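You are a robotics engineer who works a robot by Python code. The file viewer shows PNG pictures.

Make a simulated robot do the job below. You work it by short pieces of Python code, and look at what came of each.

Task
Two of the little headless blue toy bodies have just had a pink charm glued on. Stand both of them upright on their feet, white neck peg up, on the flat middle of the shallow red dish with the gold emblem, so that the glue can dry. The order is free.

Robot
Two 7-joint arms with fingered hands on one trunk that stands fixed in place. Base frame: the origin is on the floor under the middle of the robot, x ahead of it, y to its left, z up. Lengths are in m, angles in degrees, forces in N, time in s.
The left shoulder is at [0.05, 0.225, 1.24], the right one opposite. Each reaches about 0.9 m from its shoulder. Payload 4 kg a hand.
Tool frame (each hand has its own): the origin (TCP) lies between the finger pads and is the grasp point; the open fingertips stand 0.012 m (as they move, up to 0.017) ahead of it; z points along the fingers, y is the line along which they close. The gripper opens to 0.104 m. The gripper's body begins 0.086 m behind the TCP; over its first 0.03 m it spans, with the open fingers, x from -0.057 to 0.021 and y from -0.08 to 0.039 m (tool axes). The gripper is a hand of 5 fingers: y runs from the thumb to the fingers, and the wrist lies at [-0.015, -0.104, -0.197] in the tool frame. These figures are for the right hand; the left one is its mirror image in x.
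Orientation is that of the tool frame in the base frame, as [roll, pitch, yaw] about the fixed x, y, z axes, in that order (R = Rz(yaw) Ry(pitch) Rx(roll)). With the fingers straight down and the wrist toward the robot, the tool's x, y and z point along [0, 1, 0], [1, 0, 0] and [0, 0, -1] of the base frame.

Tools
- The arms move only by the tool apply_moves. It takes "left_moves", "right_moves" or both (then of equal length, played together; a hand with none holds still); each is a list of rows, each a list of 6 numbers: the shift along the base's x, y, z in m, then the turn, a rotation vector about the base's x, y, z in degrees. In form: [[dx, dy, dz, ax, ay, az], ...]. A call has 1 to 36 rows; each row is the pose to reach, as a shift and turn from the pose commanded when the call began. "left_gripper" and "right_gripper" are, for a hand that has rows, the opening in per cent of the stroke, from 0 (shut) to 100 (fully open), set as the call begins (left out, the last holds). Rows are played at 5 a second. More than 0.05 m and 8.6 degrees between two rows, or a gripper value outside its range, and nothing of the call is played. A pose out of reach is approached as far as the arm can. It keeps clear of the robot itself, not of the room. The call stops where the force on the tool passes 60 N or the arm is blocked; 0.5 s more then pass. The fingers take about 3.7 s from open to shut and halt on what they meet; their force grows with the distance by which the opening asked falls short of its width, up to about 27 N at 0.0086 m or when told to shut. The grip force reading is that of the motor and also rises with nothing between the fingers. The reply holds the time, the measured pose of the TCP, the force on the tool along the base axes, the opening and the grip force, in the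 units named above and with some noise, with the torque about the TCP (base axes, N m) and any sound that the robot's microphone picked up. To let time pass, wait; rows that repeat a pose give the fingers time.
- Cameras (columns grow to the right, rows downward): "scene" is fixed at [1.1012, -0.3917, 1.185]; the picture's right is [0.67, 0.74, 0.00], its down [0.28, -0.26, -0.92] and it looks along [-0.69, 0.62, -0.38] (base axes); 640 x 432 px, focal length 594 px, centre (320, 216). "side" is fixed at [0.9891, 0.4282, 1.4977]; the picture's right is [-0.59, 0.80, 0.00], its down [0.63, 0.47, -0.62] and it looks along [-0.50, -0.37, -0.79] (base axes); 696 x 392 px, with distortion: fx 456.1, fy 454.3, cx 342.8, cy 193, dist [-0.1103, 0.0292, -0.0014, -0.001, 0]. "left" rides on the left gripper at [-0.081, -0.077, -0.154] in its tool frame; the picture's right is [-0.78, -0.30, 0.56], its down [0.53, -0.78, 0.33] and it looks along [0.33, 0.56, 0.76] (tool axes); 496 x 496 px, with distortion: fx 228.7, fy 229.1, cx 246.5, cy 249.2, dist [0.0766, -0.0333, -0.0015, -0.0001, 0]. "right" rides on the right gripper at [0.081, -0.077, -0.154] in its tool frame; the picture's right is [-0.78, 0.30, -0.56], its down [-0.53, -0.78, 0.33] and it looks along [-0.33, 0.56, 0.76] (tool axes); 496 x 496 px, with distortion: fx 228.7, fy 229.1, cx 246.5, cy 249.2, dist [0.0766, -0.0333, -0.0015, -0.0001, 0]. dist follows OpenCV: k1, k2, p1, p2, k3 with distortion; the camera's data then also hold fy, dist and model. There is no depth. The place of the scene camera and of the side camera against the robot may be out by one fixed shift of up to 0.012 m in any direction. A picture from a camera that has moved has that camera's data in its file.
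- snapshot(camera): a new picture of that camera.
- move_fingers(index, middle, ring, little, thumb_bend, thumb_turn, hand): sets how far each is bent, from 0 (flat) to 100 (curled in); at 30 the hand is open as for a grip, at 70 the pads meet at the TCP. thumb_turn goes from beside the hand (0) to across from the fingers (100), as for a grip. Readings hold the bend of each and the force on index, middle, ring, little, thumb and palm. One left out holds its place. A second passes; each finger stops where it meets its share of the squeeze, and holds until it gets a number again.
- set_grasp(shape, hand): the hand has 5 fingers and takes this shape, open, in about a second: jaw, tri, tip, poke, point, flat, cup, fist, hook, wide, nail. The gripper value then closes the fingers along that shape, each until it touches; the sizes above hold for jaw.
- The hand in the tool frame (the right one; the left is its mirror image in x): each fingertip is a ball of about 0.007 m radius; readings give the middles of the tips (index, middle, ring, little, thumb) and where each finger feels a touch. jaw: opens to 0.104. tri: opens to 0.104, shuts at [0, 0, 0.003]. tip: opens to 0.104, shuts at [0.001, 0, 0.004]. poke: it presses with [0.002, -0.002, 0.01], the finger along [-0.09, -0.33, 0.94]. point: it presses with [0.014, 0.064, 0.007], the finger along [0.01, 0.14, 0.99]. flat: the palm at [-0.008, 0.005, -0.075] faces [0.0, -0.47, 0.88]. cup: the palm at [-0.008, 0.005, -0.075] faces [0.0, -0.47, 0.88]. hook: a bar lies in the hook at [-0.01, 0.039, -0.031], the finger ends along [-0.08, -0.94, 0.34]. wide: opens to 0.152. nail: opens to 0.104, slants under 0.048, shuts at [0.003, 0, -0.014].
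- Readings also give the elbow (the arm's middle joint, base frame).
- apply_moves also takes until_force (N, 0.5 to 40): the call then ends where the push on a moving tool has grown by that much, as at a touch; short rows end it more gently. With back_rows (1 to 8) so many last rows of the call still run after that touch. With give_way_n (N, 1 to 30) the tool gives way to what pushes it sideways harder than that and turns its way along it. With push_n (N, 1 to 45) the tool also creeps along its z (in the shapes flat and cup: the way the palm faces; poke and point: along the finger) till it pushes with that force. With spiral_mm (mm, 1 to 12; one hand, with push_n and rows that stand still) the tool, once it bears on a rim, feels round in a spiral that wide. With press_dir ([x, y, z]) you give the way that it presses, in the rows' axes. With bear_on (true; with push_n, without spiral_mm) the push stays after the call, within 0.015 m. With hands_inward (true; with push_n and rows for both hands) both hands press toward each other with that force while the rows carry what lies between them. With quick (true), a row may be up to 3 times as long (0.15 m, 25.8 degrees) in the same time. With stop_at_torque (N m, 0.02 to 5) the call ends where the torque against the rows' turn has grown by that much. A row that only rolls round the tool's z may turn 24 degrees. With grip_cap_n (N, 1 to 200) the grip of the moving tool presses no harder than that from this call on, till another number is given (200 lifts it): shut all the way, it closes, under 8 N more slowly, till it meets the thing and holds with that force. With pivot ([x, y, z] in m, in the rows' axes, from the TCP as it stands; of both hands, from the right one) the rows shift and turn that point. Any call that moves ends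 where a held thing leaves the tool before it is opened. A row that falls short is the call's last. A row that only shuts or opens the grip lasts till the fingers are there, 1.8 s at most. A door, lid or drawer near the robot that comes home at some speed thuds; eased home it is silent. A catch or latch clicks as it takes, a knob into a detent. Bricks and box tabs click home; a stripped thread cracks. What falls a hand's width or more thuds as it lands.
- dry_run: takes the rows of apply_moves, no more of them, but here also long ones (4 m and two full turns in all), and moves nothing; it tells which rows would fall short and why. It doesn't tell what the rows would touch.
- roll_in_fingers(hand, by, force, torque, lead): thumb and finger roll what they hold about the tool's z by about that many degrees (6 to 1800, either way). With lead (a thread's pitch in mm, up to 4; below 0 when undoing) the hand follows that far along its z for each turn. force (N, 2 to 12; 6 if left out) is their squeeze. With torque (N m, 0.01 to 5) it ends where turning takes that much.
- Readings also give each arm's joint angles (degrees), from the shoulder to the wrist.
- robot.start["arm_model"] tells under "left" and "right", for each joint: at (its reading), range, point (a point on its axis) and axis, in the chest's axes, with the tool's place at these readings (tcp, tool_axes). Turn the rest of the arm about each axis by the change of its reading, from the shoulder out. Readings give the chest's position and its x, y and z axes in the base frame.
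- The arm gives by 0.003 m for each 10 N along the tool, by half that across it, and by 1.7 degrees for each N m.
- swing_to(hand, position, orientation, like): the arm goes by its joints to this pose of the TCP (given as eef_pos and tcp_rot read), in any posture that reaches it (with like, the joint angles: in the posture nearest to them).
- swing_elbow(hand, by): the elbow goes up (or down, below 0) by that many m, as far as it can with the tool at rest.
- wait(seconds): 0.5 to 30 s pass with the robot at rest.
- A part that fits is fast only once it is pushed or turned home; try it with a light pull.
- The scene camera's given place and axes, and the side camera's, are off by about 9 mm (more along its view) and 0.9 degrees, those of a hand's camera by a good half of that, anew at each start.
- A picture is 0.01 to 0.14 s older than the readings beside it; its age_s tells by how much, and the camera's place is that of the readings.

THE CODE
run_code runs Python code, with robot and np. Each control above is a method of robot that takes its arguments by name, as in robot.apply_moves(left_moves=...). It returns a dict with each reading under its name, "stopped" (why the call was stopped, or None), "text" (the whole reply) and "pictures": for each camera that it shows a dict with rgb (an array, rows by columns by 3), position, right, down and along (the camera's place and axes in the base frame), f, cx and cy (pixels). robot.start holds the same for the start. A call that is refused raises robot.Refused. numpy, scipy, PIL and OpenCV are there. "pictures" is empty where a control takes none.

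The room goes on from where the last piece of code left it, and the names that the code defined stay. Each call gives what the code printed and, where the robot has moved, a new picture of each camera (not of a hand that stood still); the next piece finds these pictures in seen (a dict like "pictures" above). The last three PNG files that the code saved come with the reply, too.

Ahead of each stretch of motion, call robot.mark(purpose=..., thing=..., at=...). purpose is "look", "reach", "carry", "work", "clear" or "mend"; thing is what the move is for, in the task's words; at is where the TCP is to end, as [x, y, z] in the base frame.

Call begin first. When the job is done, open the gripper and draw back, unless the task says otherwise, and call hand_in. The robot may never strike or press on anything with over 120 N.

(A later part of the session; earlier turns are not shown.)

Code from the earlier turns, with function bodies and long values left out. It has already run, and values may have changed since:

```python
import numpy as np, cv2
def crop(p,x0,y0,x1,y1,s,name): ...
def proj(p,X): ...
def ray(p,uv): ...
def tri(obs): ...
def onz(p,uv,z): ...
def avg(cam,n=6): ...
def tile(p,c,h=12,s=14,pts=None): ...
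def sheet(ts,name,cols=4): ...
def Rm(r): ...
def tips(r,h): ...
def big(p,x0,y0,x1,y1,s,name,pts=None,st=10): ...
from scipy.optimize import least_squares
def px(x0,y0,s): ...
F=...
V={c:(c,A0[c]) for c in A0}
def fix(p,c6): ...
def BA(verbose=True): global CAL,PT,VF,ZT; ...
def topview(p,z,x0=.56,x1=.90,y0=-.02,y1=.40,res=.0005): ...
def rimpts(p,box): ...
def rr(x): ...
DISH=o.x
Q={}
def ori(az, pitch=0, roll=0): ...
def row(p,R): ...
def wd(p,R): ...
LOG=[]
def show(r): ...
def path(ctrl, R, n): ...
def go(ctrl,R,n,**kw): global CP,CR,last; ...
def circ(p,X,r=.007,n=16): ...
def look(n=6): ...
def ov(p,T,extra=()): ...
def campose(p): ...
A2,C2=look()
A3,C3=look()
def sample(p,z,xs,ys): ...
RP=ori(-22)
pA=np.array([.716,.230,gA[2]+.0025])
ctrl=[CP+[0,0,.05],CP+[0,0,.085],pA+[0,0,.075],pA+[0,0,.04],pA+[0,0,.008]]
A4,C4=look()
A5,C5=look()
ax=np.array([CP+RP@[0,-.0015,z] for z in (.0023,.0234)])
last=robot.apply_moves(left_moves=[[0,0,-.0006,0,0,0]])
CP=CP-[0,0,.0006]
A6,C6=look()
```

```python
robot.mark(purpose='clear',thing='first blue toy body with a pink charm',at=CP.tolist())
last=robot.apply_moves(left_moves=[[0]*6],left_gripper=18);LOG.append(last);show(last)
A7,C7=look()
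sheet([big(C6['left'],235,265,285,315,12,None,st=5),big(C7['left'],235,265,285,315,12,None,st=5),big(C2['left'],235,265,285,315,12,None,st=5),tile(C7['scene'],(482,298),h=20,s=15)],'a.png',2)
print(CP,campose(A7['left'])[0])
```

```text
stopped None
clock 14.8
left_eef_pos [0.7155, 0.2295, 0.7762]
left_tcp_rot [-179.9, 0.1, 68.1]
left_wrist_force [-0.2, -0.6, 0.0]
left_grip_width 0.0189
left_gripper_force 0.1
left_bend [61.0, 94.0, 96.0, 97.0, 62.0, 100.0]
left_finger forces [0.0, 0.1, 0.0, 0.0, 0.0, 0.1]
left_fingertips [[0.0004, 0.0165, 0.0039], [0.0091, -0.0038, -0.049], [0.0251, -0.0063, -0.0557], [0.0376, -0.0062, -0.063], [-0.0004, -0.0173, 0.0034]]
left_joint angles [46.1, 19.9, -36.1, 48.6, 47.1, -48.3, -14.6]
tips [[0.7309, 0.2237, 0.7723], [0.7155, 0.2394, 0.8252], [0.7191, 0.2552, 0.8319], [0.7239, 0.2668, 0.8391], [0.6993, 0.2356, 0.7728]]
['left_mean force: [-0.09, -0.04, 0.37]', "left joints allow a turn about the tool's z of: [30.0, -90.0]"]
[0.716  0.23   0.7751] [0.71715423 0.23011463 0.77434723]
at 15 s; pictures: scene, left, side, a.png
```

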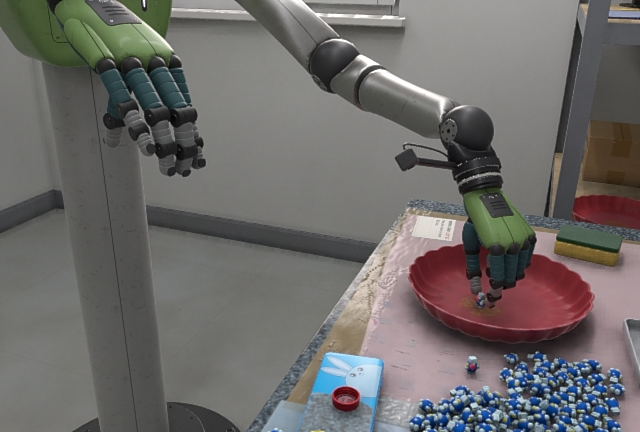

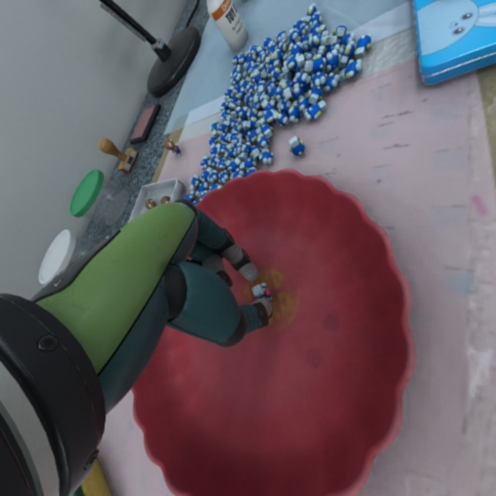

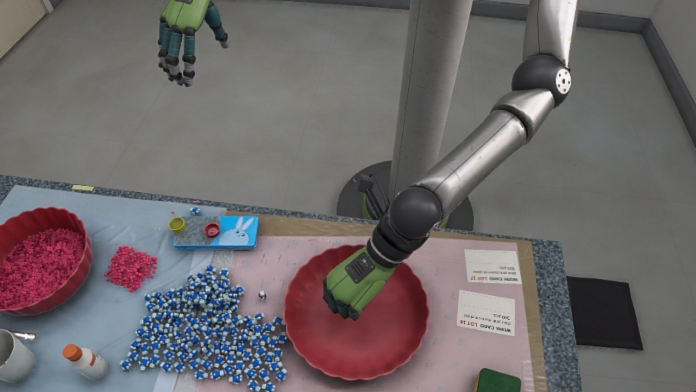

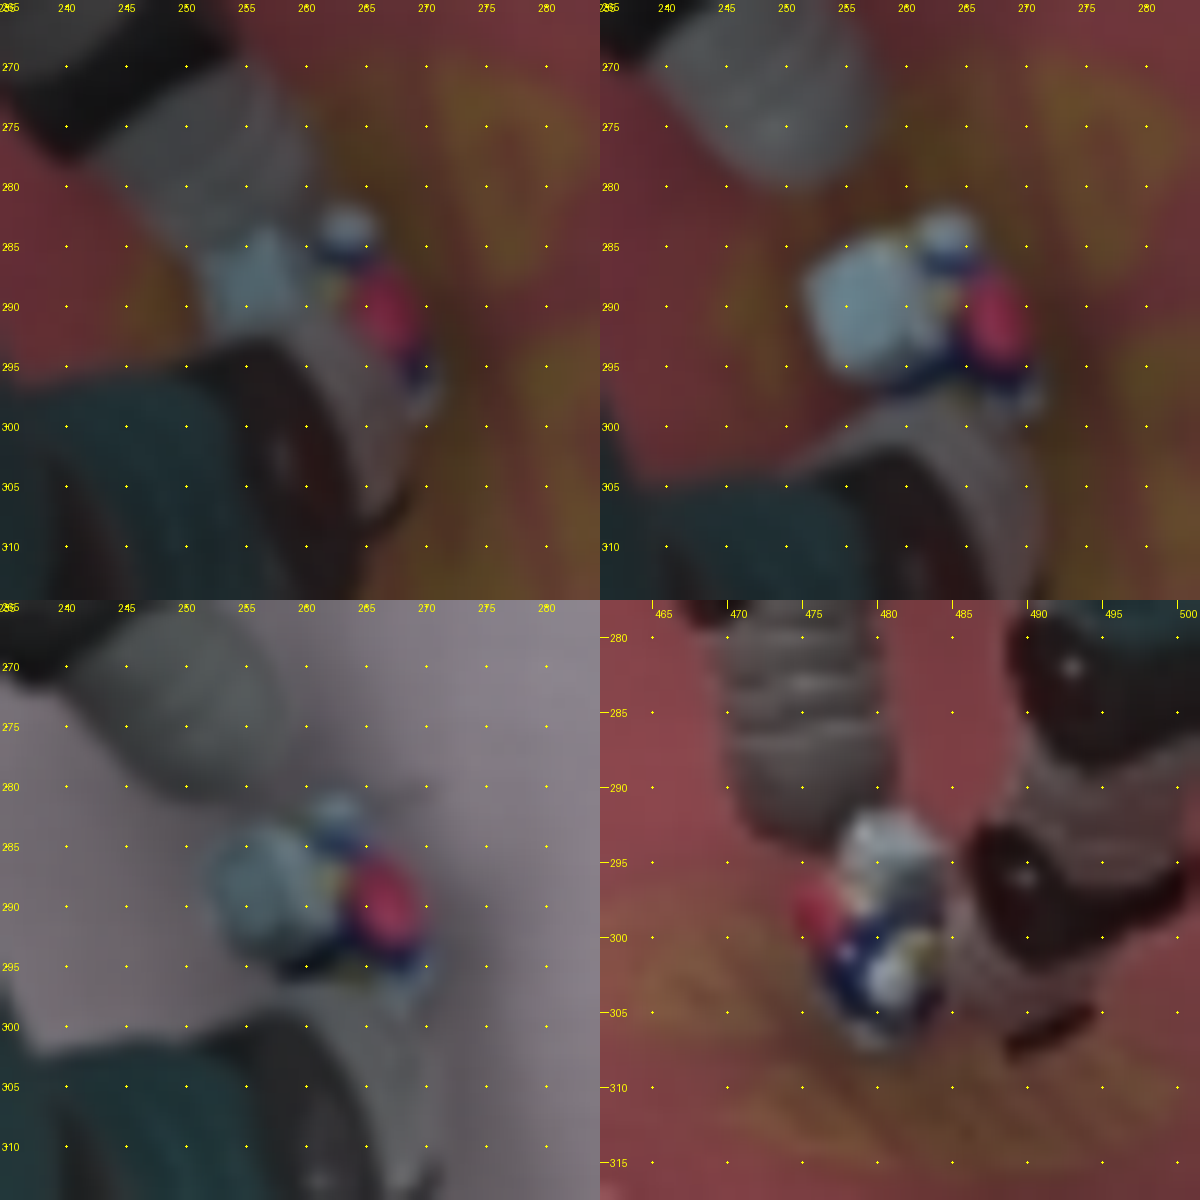

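```python
ns=['B','tspot','tsmear','knob','tblue2','eyeL','emb','head5']
sheet([tile(C4['left'],proj(C4['left'],PT[n])[0],h=16,s=11,pts=proj(C4['left'],PT[n])) for n in ns],'a.png')
sheet([topview(p,PT['B'][2],PT['B'][0]-.012,PT['B'][0]+.012,PT['B'][1]-.012,PT['B'][1]+.012,.00005) for p in [C4['left'],VF['scene'],VF['side']]],'b.png',3)
big(C4['left'],160,0,400,210,6,'c.png')
for az in (-22,-26,-30,-34,-40):
    for ro in (10,15,20,25,30,35):
        for pi in np.arange(0,20,.5):
            R=ori(az,pi,ro);p=PT['B']-[0,0,.0023]-R[:,2]*.0037
            if wd(p,R)<.6755: print(az,ro,pi,end=' | ');break
    print()
```

```text
-22 10 12.5 | -22 15 11.5 | -22 20 11.0 | -22 25 11.5 | -22 30 13.5 | -22 35 18.0 | 
-26 10 13.5 | -26 15 11.0 | -26 20 10.0 | -26 25 9.5 | -26 30 10.5 | -26 35 12.5 | 
-30 10 15.0 | -30 15 11.5 | -30 20 9.5 | -30 25 8.5 | -30 30 8.0 | -30 35 8.5 | 
-34 10 18.0 | -34 15 13.0 | -34 20 9.5 | -34 25 7.5 | -34 30 6.5 | -34 35 6.0 | 
-40 15 17.0 | -40 20 11.0 | -40 25 7.0 | -40 30 4.5 | -40 35 3.0 |
at 15 s; pictures: a.png, b.png, c.png
```

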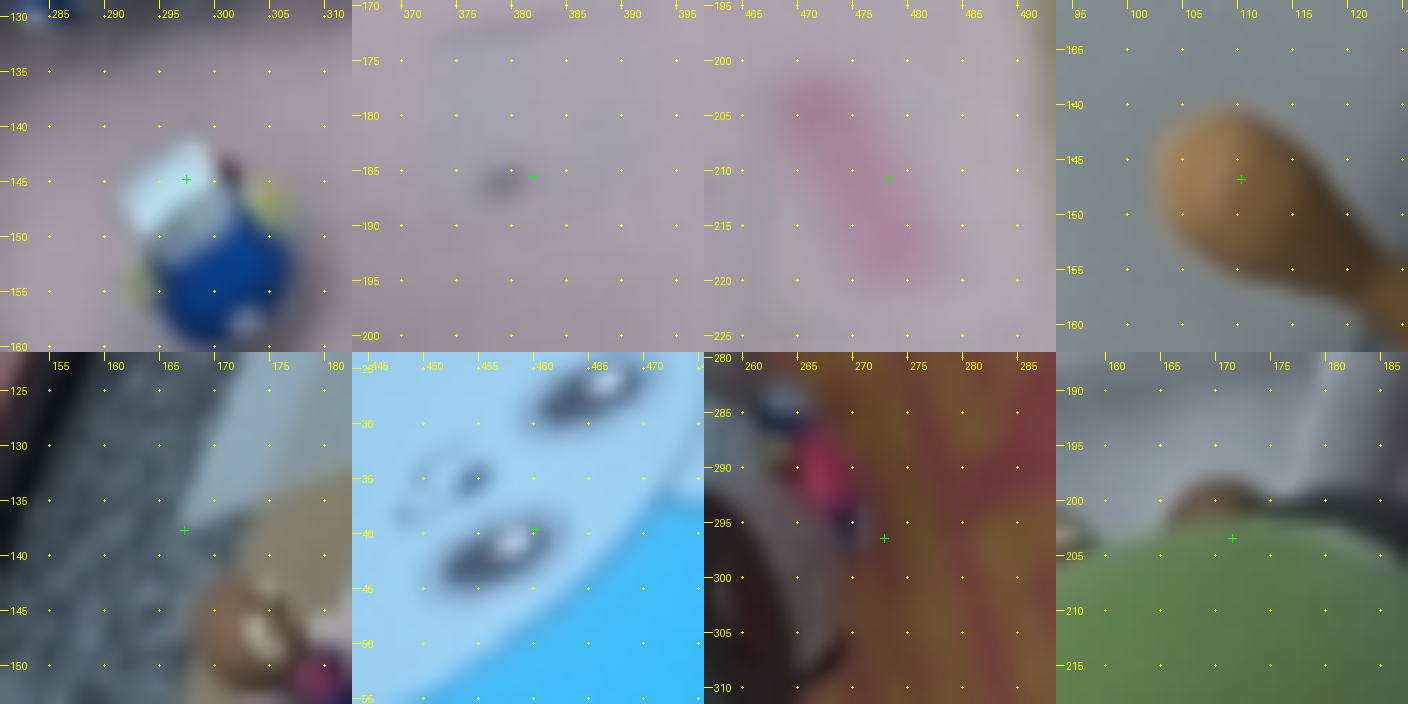

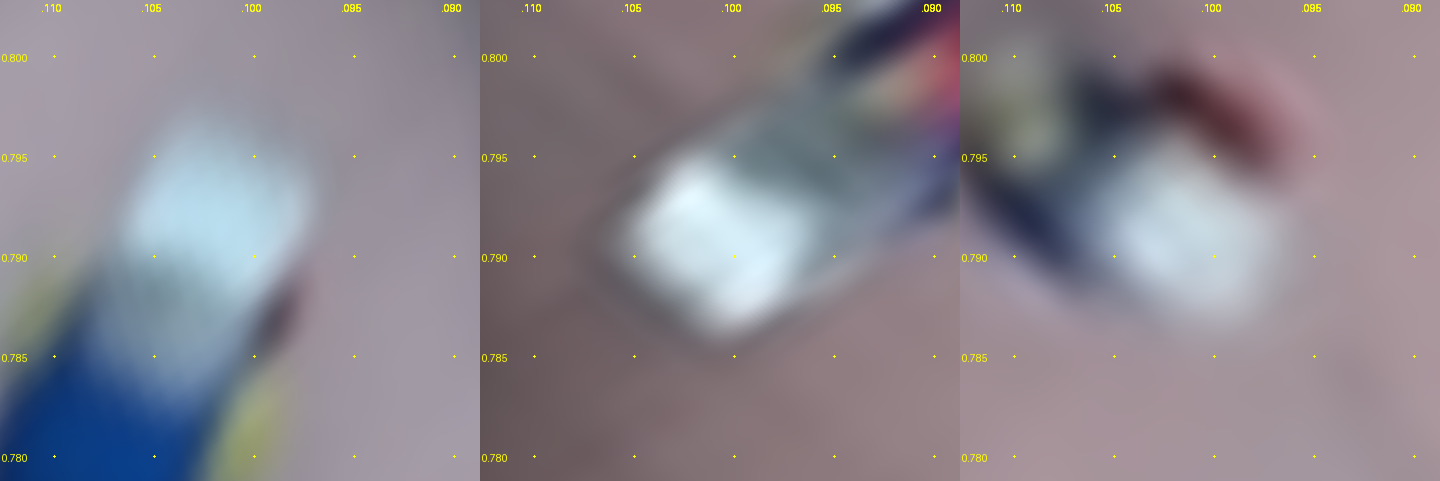

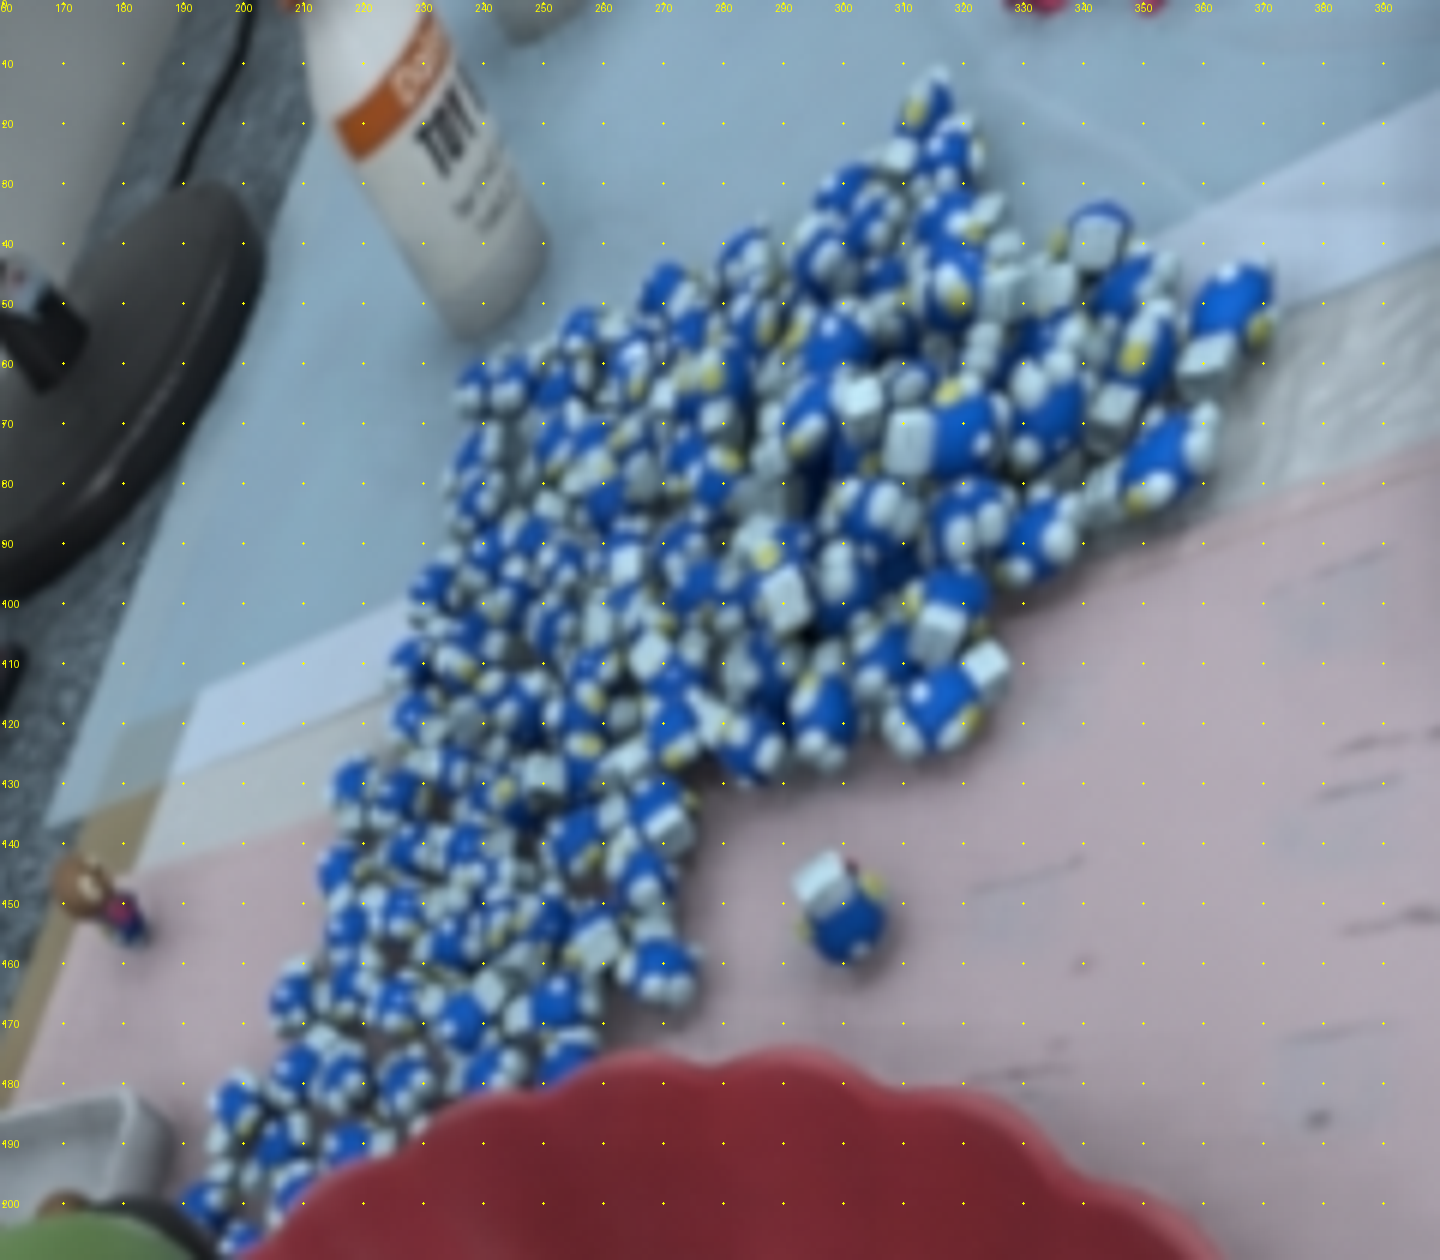

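```python
V['l4']=('left',A4['left'])
for n,uv in {'B':(295.8,145.2),'tspot':(379.1,186),'tsmear':(475.3,210.8),'knob':(109.6,147.8),'tblue2':(166.5,137.8),'eyeL':(456.8,41.7),'eyeR':(465.2,27)}.items(): F[n]['l4']=uv
BA(False)
RB=ori(-27,9.5,22)
MID=np.array([0,-.0006,.0037])           # middle of the gap, tool frame
lat=np.array([np.cos(np.radians(60)),np.sin(np.radians(60)),0])
gB=PT['B']+[0,0,-.0022]+lat*.0005-RB@MID
hB=gB+[0,0,.022]
ctrl=[CP+[0,0,.045],CP+[0,0,.07],gB+[0,0,.075],gB+[0,0,.05],hB]
rows=np.array(path(ctrl,RB,18));W=CP+rows[:,:3]
print(np.c_[np.hypot(W[:,0]-DISH[0],W[:,1]-DISH[1]),W[:,2]-.012,np.hypot(rows[:,0],rows[:,1])].round(4).tolist())
d=robot.dry_run(left_moves=rows.tolist()+[row(gB-[0,0,.002],RB)])['text'];print(d)
if d.startswith('every'):
    robot.mark(purpose='reach',thing='second blue toy body with a pink charm',at=gB.tolist())
    r=go(ctrl,RB,18)
    A8,C8=look();T=tips(last,'left')
    ex=[PT['B'],Q['Bch']]
    sheet([tile(C8[c],proj(C8[c],(PT['B']+CP)/2)[0],h=h,s=s,pts=ov(C8[c],T,ex)) for c,h,s in [('left',40,9),('scene',30,12)]],'a.png',2)
    sheet([tile(C8['side'],proj(C8['side'],(PT['B']+CP)/2)[0],h=30,s=12,pts=ov(C8['side'],T,ex)),tile(C8['scene'],(481,298),h=30,s=12)],'b.png',2)
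    print(CP,campose(A8['left'])[0])
```

```text
cost 33.63629589369712 n 278 ZT 0.7499453963417018 0.0007467004432089042
scene [-11.9  12.5  -4.2] [ 0.26 -0.44 -0.83]
side [-1.8 -6.2  3.1] [-0.15 -0.05  0.56]
left [-3.9  2.4 -0. ] [-0.07 -0.49  0.06]
right [-3.4 -2.3 -2.6] [ 0.22 -0.08 -0.13]
A [0.7047 0.0797 0.771 ] [0.6 0.4 0.7] {'scene': [-0.2, -0.0], 'side': [0.1, -0.0], 'right': [0.0, 0.1], 'left': [-0.0, 0.2], 'l1': [-0.3, -0.1]}
B [0.7911 0.1007 0.7709] [0.7 0.5 0.7] {'scene': [0.1, 0.1], 'side': [0.1, -0.2], 'right': [-0.1, -0.0], 'left': [0.0, -0.2], 'l4': [-0.0, 0.1]}
Ai1 [0.7149 0.0656 0.8086] [0.6 0.5 0.7] {'l1': [0.1, -0.1], 'scene': [0.1, -0.0]}
[[0.0229, 0.7648, 0.0], [0.0229, 0.7697, 0.0], [0.0231, 0.7773, 0.0004], [0.0243, 0.7866, 0.002], [0.0277, 0.7967, 0.0064], [0.0355, 0.8064, 0.0155], [0.0492, 0.8145, 0.0305], [0.0689, 0.82, 0.0511], [0.0924, 0.8225, 0.075], [0.116, 0.8217, 0.0989], [0.1364, 0.8179, 0.1195], [0.1513, 0.812, 0.1345], [0.1603, 0.805, 0.1436], [0.1647, 0.7978, 0.148], [0.1663, 0.7913, 0.1496], [0.1667, 0.7863, 0.15], [0.1667, 0.7832, 0.15], [0.1667, 0.7821, 0.15]]
every row is in reach
left fingertips at the last pose, as now bent (base frame): [[0.806, 0.093, 0.77], [0.775, 0.096, 0.818], [0.777, 0.109, 0.83], [0.778, 0.118, 0.841], [0.776, 0.108, 0.765]]
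stopped None
clock 18.6
left_eef_pos [0.7899, 0.0988, 0.7948]
left_tcp_rot [169.9, -21.5, 66.9]
left_wrist_force [-1.1, -0.8, 0.7]
left_grip_width 0.019
left_gripper_force 0.0
left_bend [61.0, 93.0, 95.0, 96.0, 62.0, 100.0]
left_finger forces [0.0, 0.0, 0.0, 0.0, 0.1, 0.1]
left_fingertips [[0.0004, 0.0165, 0.0039], [0.0087, -0.0035, -0.0461], [0.025, -0.007, -0.0568], [0.0358, -0.0077, -0.0616], [-0.0004, -0.0173, 0.0034]]
left_joint angles [54.2, 0.7, -45.7, 31.6, 10.2, -31.7, 6.1]
tips [[0.8058, 0.0928, 0.7941], [0.776, 0.0957, 0.8396], [0.7757, 0.1084, 0.8548], [0.7775, 0.1167, 0.8631], [0.7756, 0.1071, 0.7887]]
["left joints allow a turn about the tool's z of: [10.0, -40.0]"]
[0.79072237 0.09992771 0.79414574] [0.79119168 0.10168435 0.79433514]
at 19 s; pictures: scene, left, side, a.png, b.png
```

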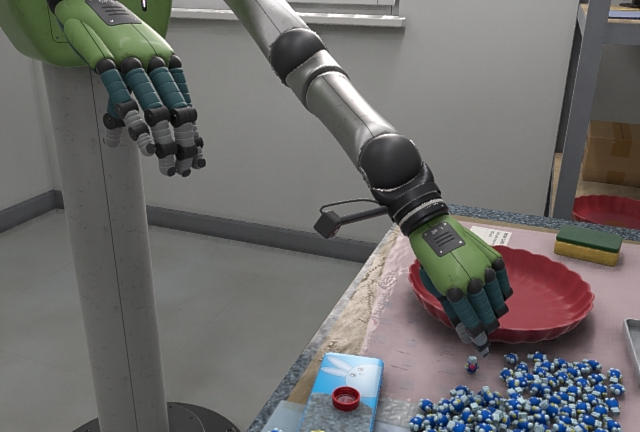

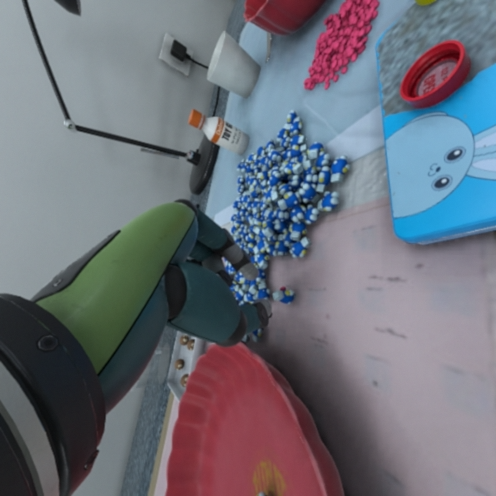

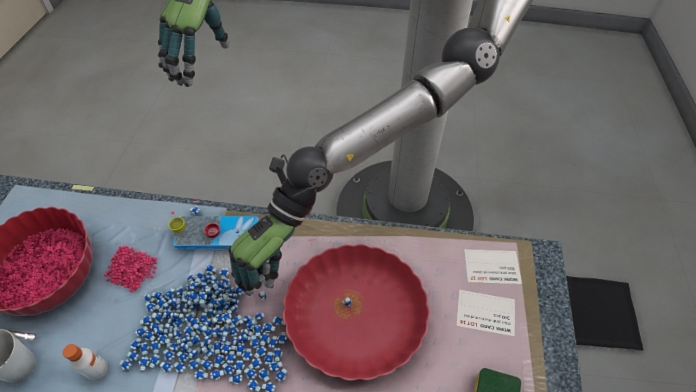

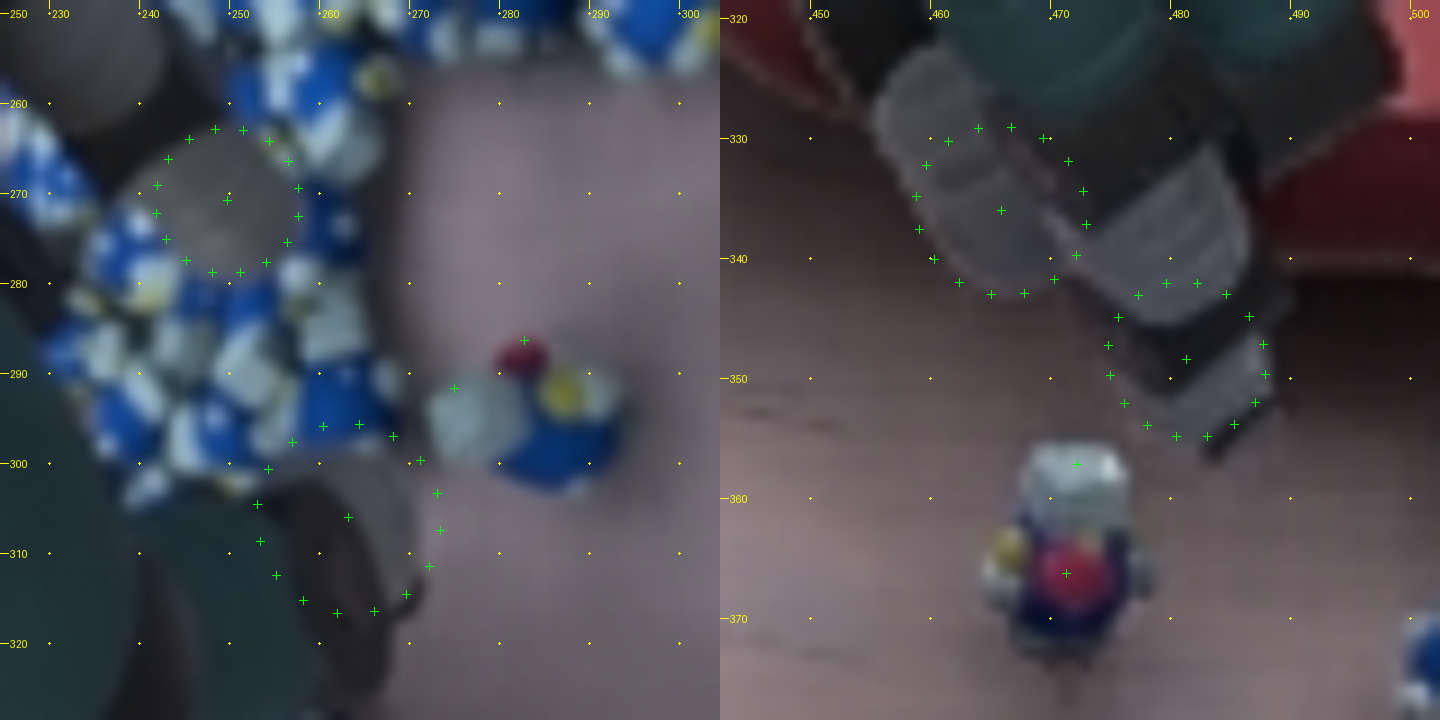

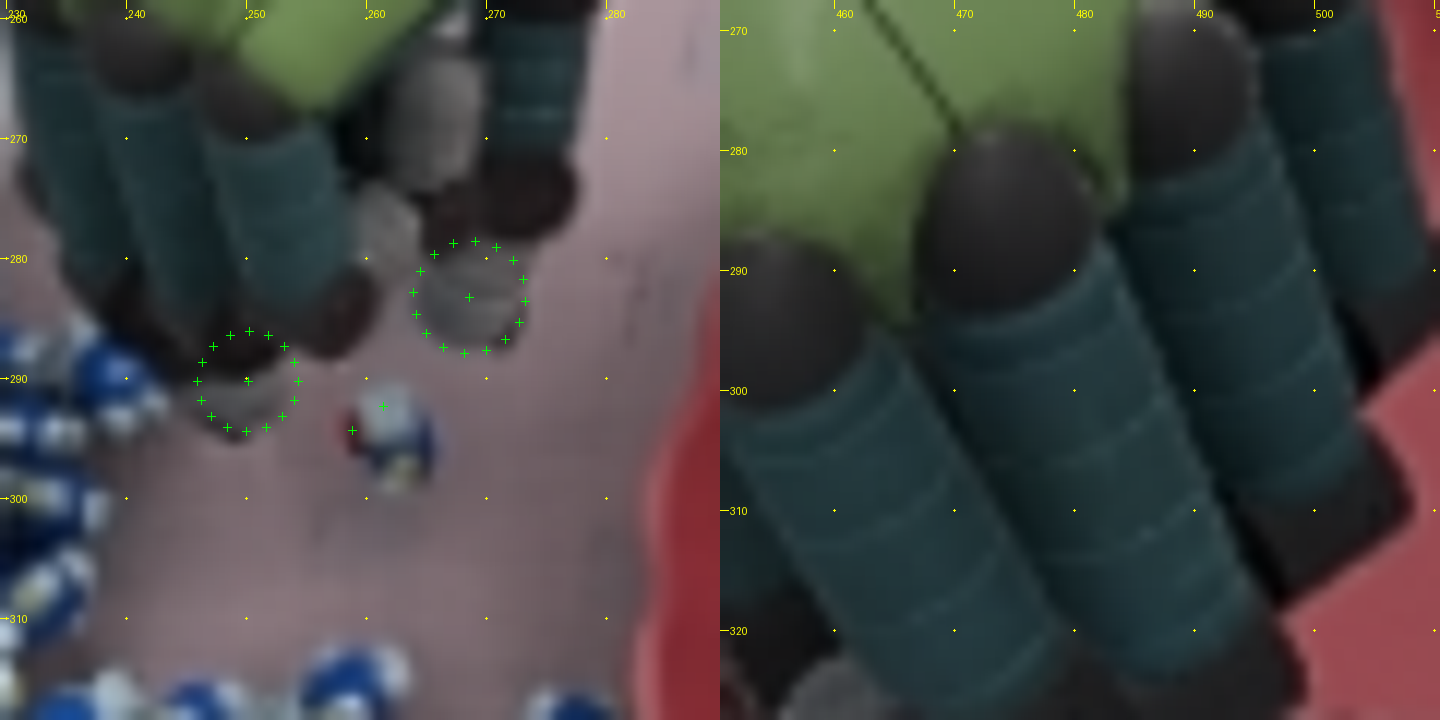

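```python
ns=['B','tspot','redcap','eyeL','eyeR','head1','head3','head2']
sheet([tile(C8['left'],proj(C8['left'],PT[n])[0],h=16,s=11,pts=proj(C8['left'],PT[n])) for n in ns],'a.png')
big(C8['left'],230,255,305,325,15,'b.png',st=5)
A8b,C8b=look(2);print(campose(A8b['left'])[0],np.abs(A8b['left']['rgb'].astype(float)-A8['left']['rgb']).mean())
```

```text
[0.79119168 0.10168435 0.79433514] 3.5957349657474853
at 19 s; pictures: a.png, b.png
```

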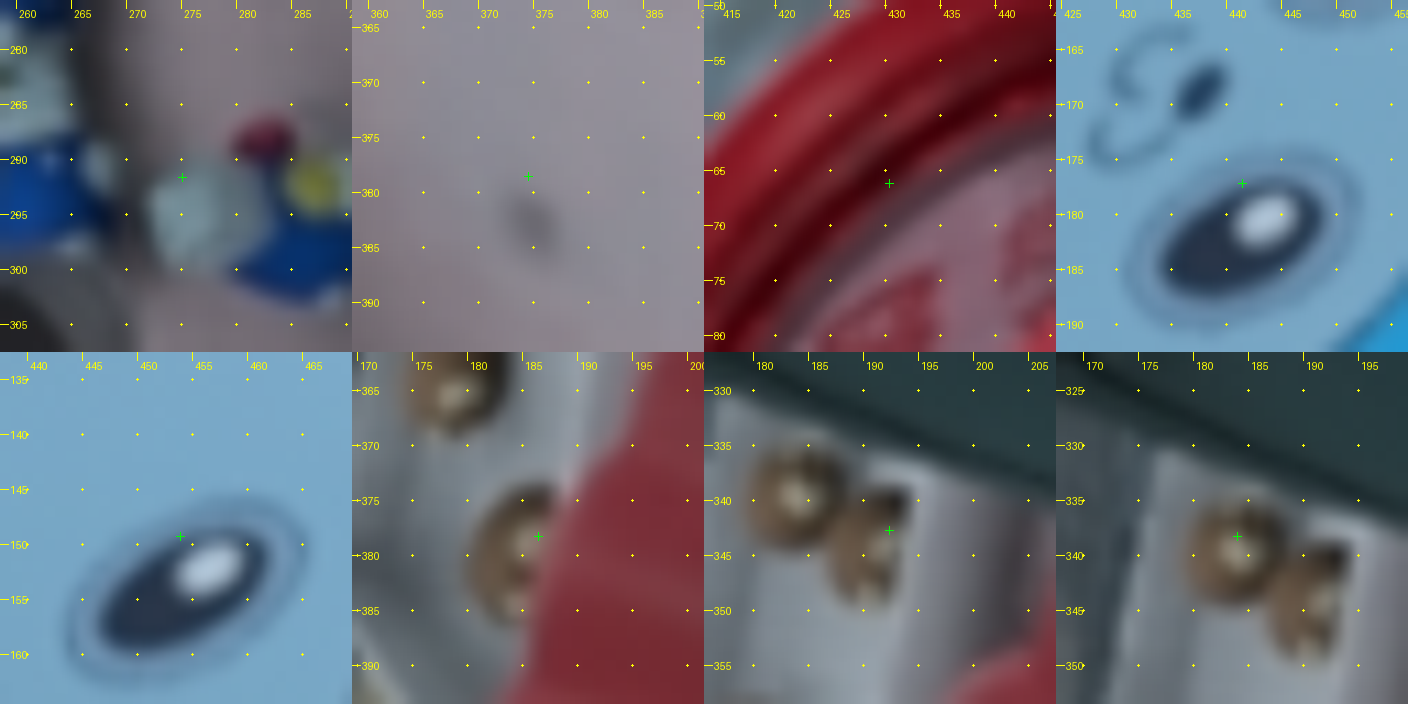

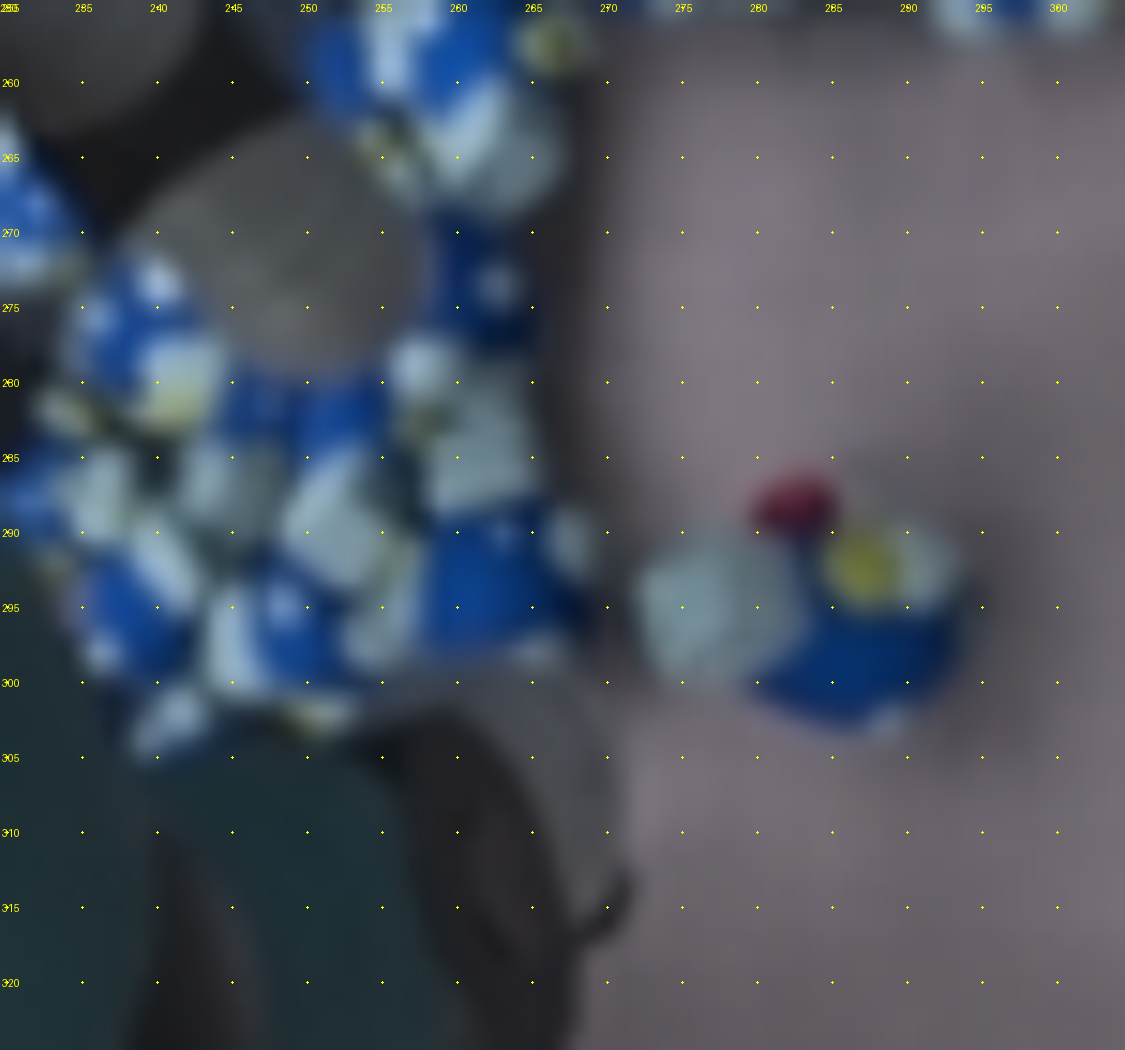

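```python
def pnp(p,obs):
    def res(x):
        q=fix(p,x);return np.r_[np.ravel([(proj(q,X)[0]-uv)/s for X,uv,s in obs]),x/np.array([.002]*3+[.002]*3)]
    o=least_squares(res,np.zeros(6),x_scale=.01);print('pnp',(o.x[:3]*1000).round(1),np.degrees(o.x[3:]).round(2),o.fun.round(1));return fix(p,o.x)
L8=pnp(C8['left'],[(PT['B'],(275,295),.4),(PT['tspot'],(374.7,383),.7),(PT['eyeL'],(441.3,182),.8),(PT['eyeR'],(454.2,154.2),.8),(PT['head2'],(183.8,339.7),1),(PT['head3'],(191.3,344.3),1.5)])
I,e=tri([(L8,(250.4,272.3)),(C8['scene'],(481.8,349)),(C8['side'],(250,290.5))]);print(I,e)
Th,e=tri([(L8,(261.8,308.2)),(C8['scene'],(466.2,335.8)),(C8['side'],(268.7,283.3))]);print(Th,e)
print(T[[0,4]])
fB=np.radians(-30);TB=np.array([[np.cos(fB),np.sin(fB),0],[-np.sin(fB),np.cos(fB),0],[0,0,1]])
oB=np.array([PT['B'][0],PT['B'][1],ZT])
print('index',(TB@(I-oB)*1000).round(1),'thumb',(TB@(Th-oB)*1000).round(1))
for nm,ob in {'charm':[(L8,(282.5,288.3)),(VF['scene'],(472,366.5)),(VF['side'],(258.7,294.3))],'shR':[(L8,(287.3,292.3)),(VF['scene'],(466.6,364)),(VF['l4'],(304.8,147))],'shL':[(VF['side'],(263.2,297.8)),(VF['l4'],(293.8,154.5)),(VF['scene'],(477.5,363.5))],'tail':[(L8,(288.5,302.3)),(VF['l4'],(302.8,158))]}.items():
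    X,e=tri(ob);print(nm,(TB@(X-oB)*1000).round(1),e)
# overlay a model
def model(o,Tm):
    peg=np.array([[a*3,b*4,z] for a in(-1,1) for b in(-1,1) for z in(15.5,21)])
    body=np.array([[5.4*np.cos(t),0,9.7+6.3*np.sin(t)] for t in np.linspace(0,2*np.pi,16,endpoint=False)])
    return o+np.vstack([peg,body,[[0,0,0]]])/1000@Tm
sheet([tile(L8,(284,295),h=18,s=18,pts=proj(L8,model(oB,TB))),tile(VF['l4'],(299,151),h=18,s=18,pts=proj(VF['l4'],model(oB,TB)))],'a.png',2)
```

```text
pnp [ 0.1 -2.4  0.3] [0.04 0.01 0.01] [-0.2 -0.9  0.   0.4  0.3  0.2 -0.2  0.2 -0.   0.3  0.6  0.2  0.1 -1.2
  0.2  0.3  0.1  0.1]
[0.80637648 0.0922554  0.79365449] [array([-0.4,  0.7]), array([-0.3,  0.3]), array([-0.3, -0. ])]
[0.77604624 0.10699811 0.78946621] [array([0.3, 0.6]), array([ 0.1, -0.1]), array([-0.3, -0. ])]
[[0.805753   0.09281967 0.79406641]
 [0.77555367 0.10705718 0.78871626]]
index [17.5  0.3 43.7] thumb [-16.1  -2.1  39.5]
charm [ 6.  -2.5 12.8] [array([-0.2,  0.3]), array([-0.3, -0. ]), array([-0.2,  0.1])]
shR [ 0.3 -6.4 12.3] [array([-0.3,  0.2]), array([-0.2,  0.2]), array([-0.1, -0. ])]
shL [ 0.6  6.5 11.9] [array([-0.1,  0.1]), array([-0.5,  0.2]), array([-0.5, -0. ])]
tail [-5.4 -0.   6.9] [array([0.2, 0.2]), array([-0.2, -0.2])]
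at 19 s; pictures: a.png
```

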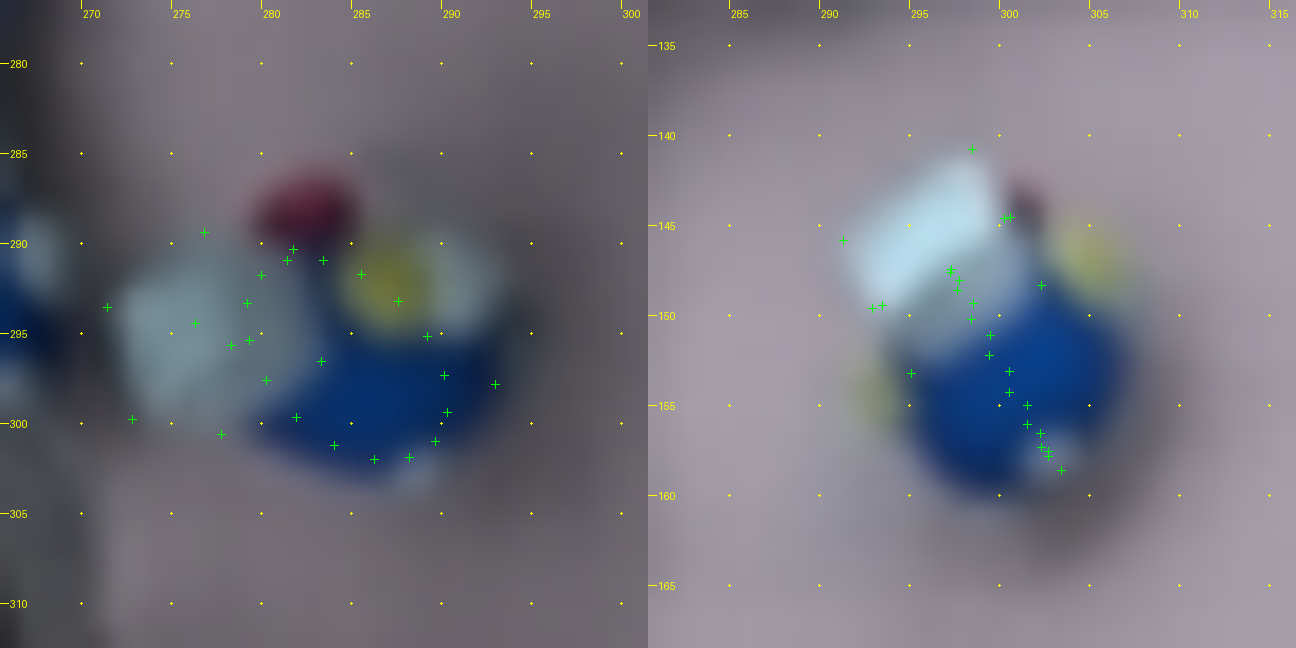

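```python
gB=CP+TB.T@np.array([-.0004,.0015,-.0226])
robot.mark(purpose='reach',thing='second blue toy body with a pink charm',at=gB.tolist())
r=go([gB],RB,6,left_gripper=15)
A9,C9=look();T=tips(last,'left')
d=gB-hB;u=(I-Th)/np.linalg.norm(I-Th)
Tp=np.array([I+d-u*.002]*4+[Th+d+u*.002])
sheet([tile(C9['left'],(260,290),h=25,s=14),tile(C9['scene'],(472,360),h=25,s=14,pts=ov(C9['scene'],Tp,[PT['B']]))],'a.png',2)
tile(C9['side'],(261,293),h=20,s=18,pts=ov(C9['side'],Tp,[PT['B']])).save('b.png')
print(CP,campose(A9['left'])[0],proj(C9['scene'],Tp[[0,4]]),proj(C9['side'],Tp[[0,4]]))
ns=['tspot','eyeL','eyeR','head0']
sheet([tile(C9['left'],proj(C9['left'],PT[n])[0],h=16,s=11,pts=proj(C9['left'],PT[n])) for n in ns],'c.png')
```

```text
stopped None
clock 20.1
left_eef_pos [0.7897, 0.1003, 0.7713]
left_tcp_rot [169.9, -21.6, 67.0]
left_wrist_force [-0.3, 0.3, 1.3]
left_grip_width 0.0182
left_gripper_force 0.0
left_bend [64.0, 93.0, 95.0, 96.0, 64.0, 100.0]
left_finger forces [0.0, 0.0, 0.0, 0.1, 0.1, 0.0]
left_fingertips [[-0.0009, 0.0155, 0.0035], [0.0079, -0.0039, -0.0474], [0.0246, -0.0077, -0.0546], [0.0375, -0.0084, -0.0621], [0.0003, -0.0151, 0.0027]]
left_joint angles [56.5, -1.6, -51.6, 22.0, 13.4, -25.0, 8.5]
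tips [[0.8041, 0.0936, 0.7703], [0.7748, 0.0962, 0.817], [0.7753, 0.1103, 0.8291], [0.7771, 0.1197, 0.8406], [0.7773, 0.108, 0.7665]]
["left joints allow a turn about the tool's z of: [0.0, -30.0]"]
[0.79112596 0.10142675 0.77154574] [0.7928648  0.10214194 0.77380073] [[479.40990825 365.05114338]
 [466.22028314 352.58468394]] [[253.53912131 296.3817556 ]
 [269.60387512 290.08114939]]
at 20 s; pictures: scene, left, side, a.png, b.png, c.png
```

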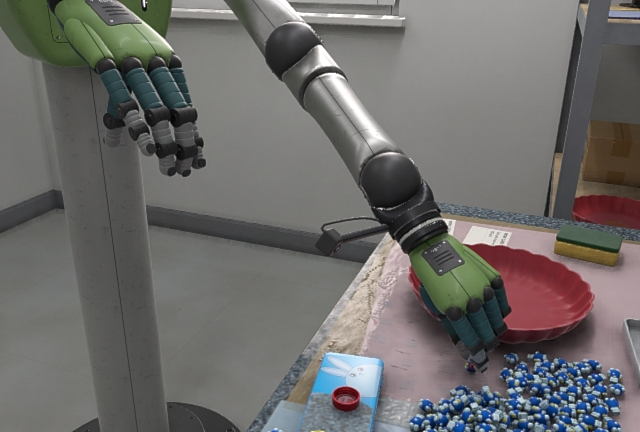

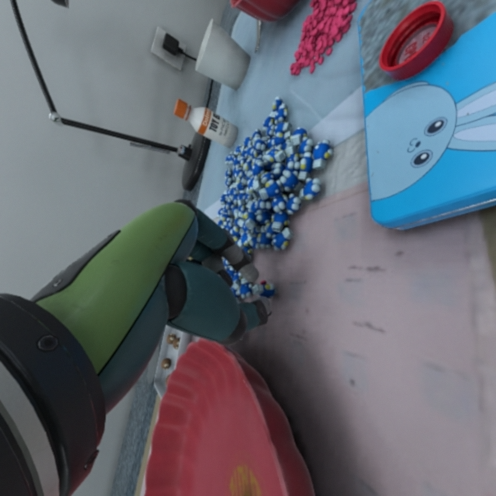

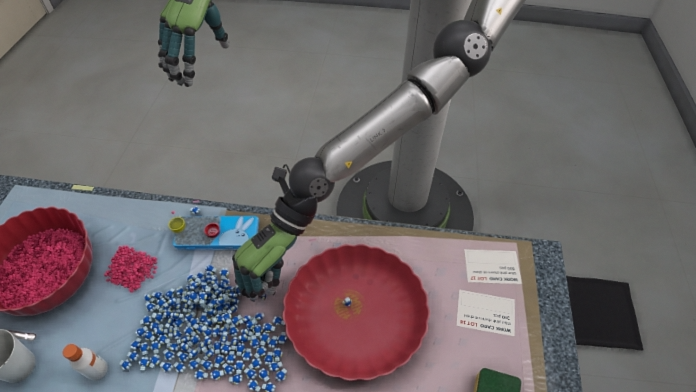

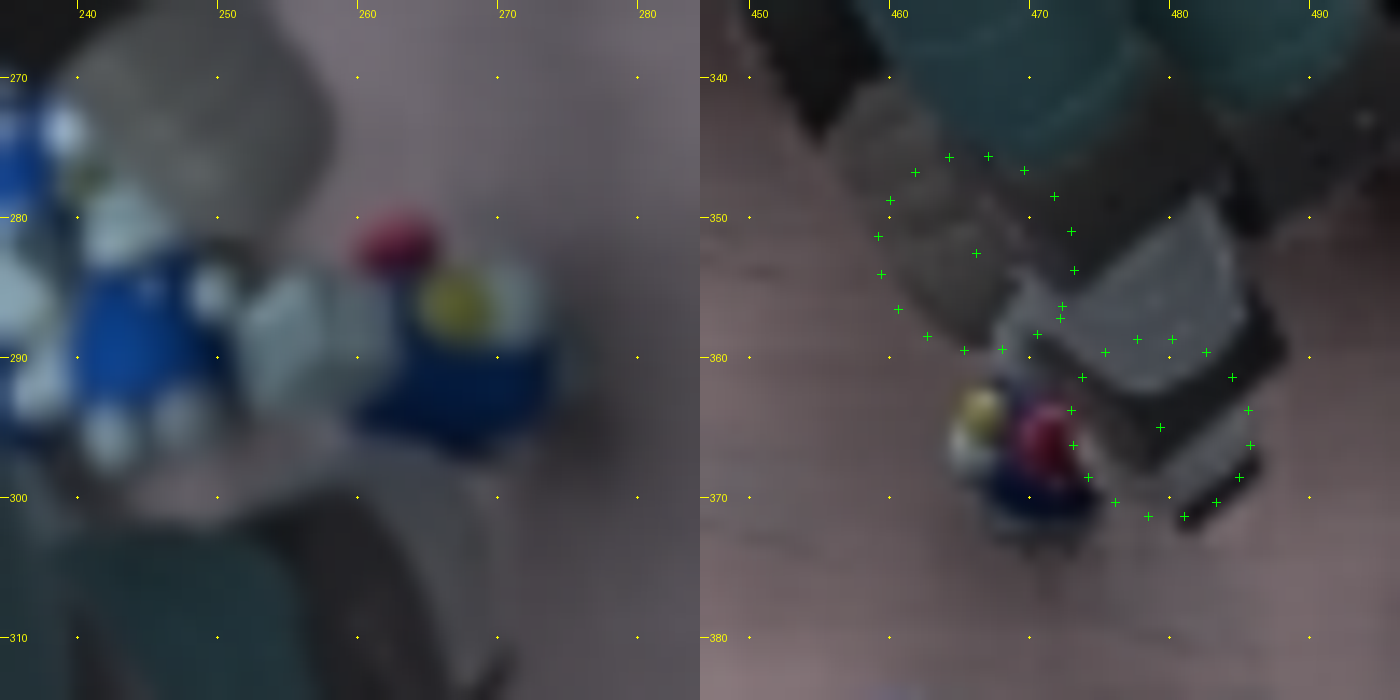

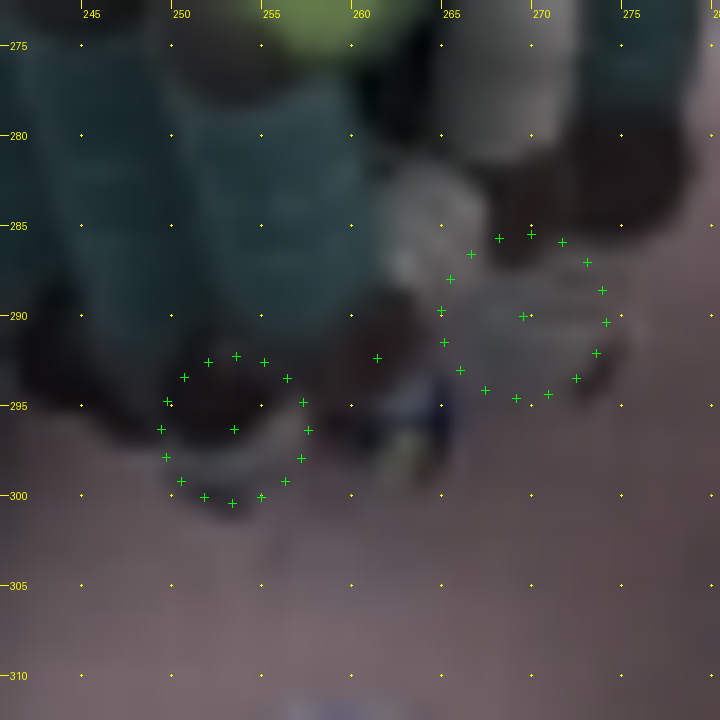

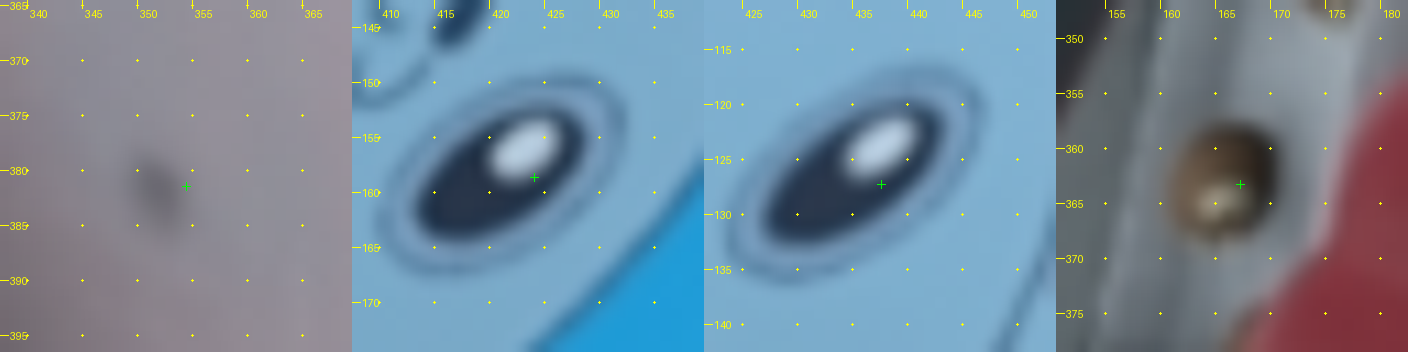

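```python
last=robot.apply_moves(left_moves=[[0]*6],left_gripper=1,grip_cap_n=3);LOG.append(last);show(last)
A10,C10=look();T=tips(last,'left')
sheet([tile(C9['left'],(260,290),h=20,s=15),tile(C10['left'],(260,290),h=20,s=15),tile(C9['scene'],(472,360),h=20,s=15),tile(C10['scene'],(472,360),h=20,s=15)],'a.png',2)
```

```text
stopped None
clock 21.6
left_eef_pos [0.7908, 0.0996, 0.7727]
left_tcp_rot [169.9, -21.5, 66.9]
left_wrist_force [0.4, 0.0, 1.1]
left_grip_width 0.0021
left_gripper_force 3.1
left_bend [67.0, 96.0, 98.0, 99.0, 70.0, 100.0]
left_finger forces [3.5, 0.0, 0.0, 0.0, 3.0, 0.0]
left_fingertips [[-0.0007, 0.0089, 0.0037], [0.0078, -0.0038, -0.0518], [0.0247, -0.0071, -0.0604], [0.0358, -0.0064, -0.0661], [-0.0002, -0.0092, 0.0028]]
left_joint angles [56.5, -1.6, -51.5, 22.2, 13.4, -25.1, 8.5]
tips [[0.7995, 0.096, 0.7705], [0.7746, 0.0943, 0.8224], [0.7753, 0.108, 0.8359], [0.7782, 0.1157, 0.8453], [0.7835, 0.1043, 0.7686]]
['left_mean force: [0.0, 0.01, 0.32]', 'left_touch: [[-0.0023, 0.0036, 0.0046], -, -, -, [-0.0011, -0.002, 0.0049]]', "left joints allow a turn about the tool's z of: [0.0, -30.0]"]
at 22 s; pictures: scene, left, side, a.png
```

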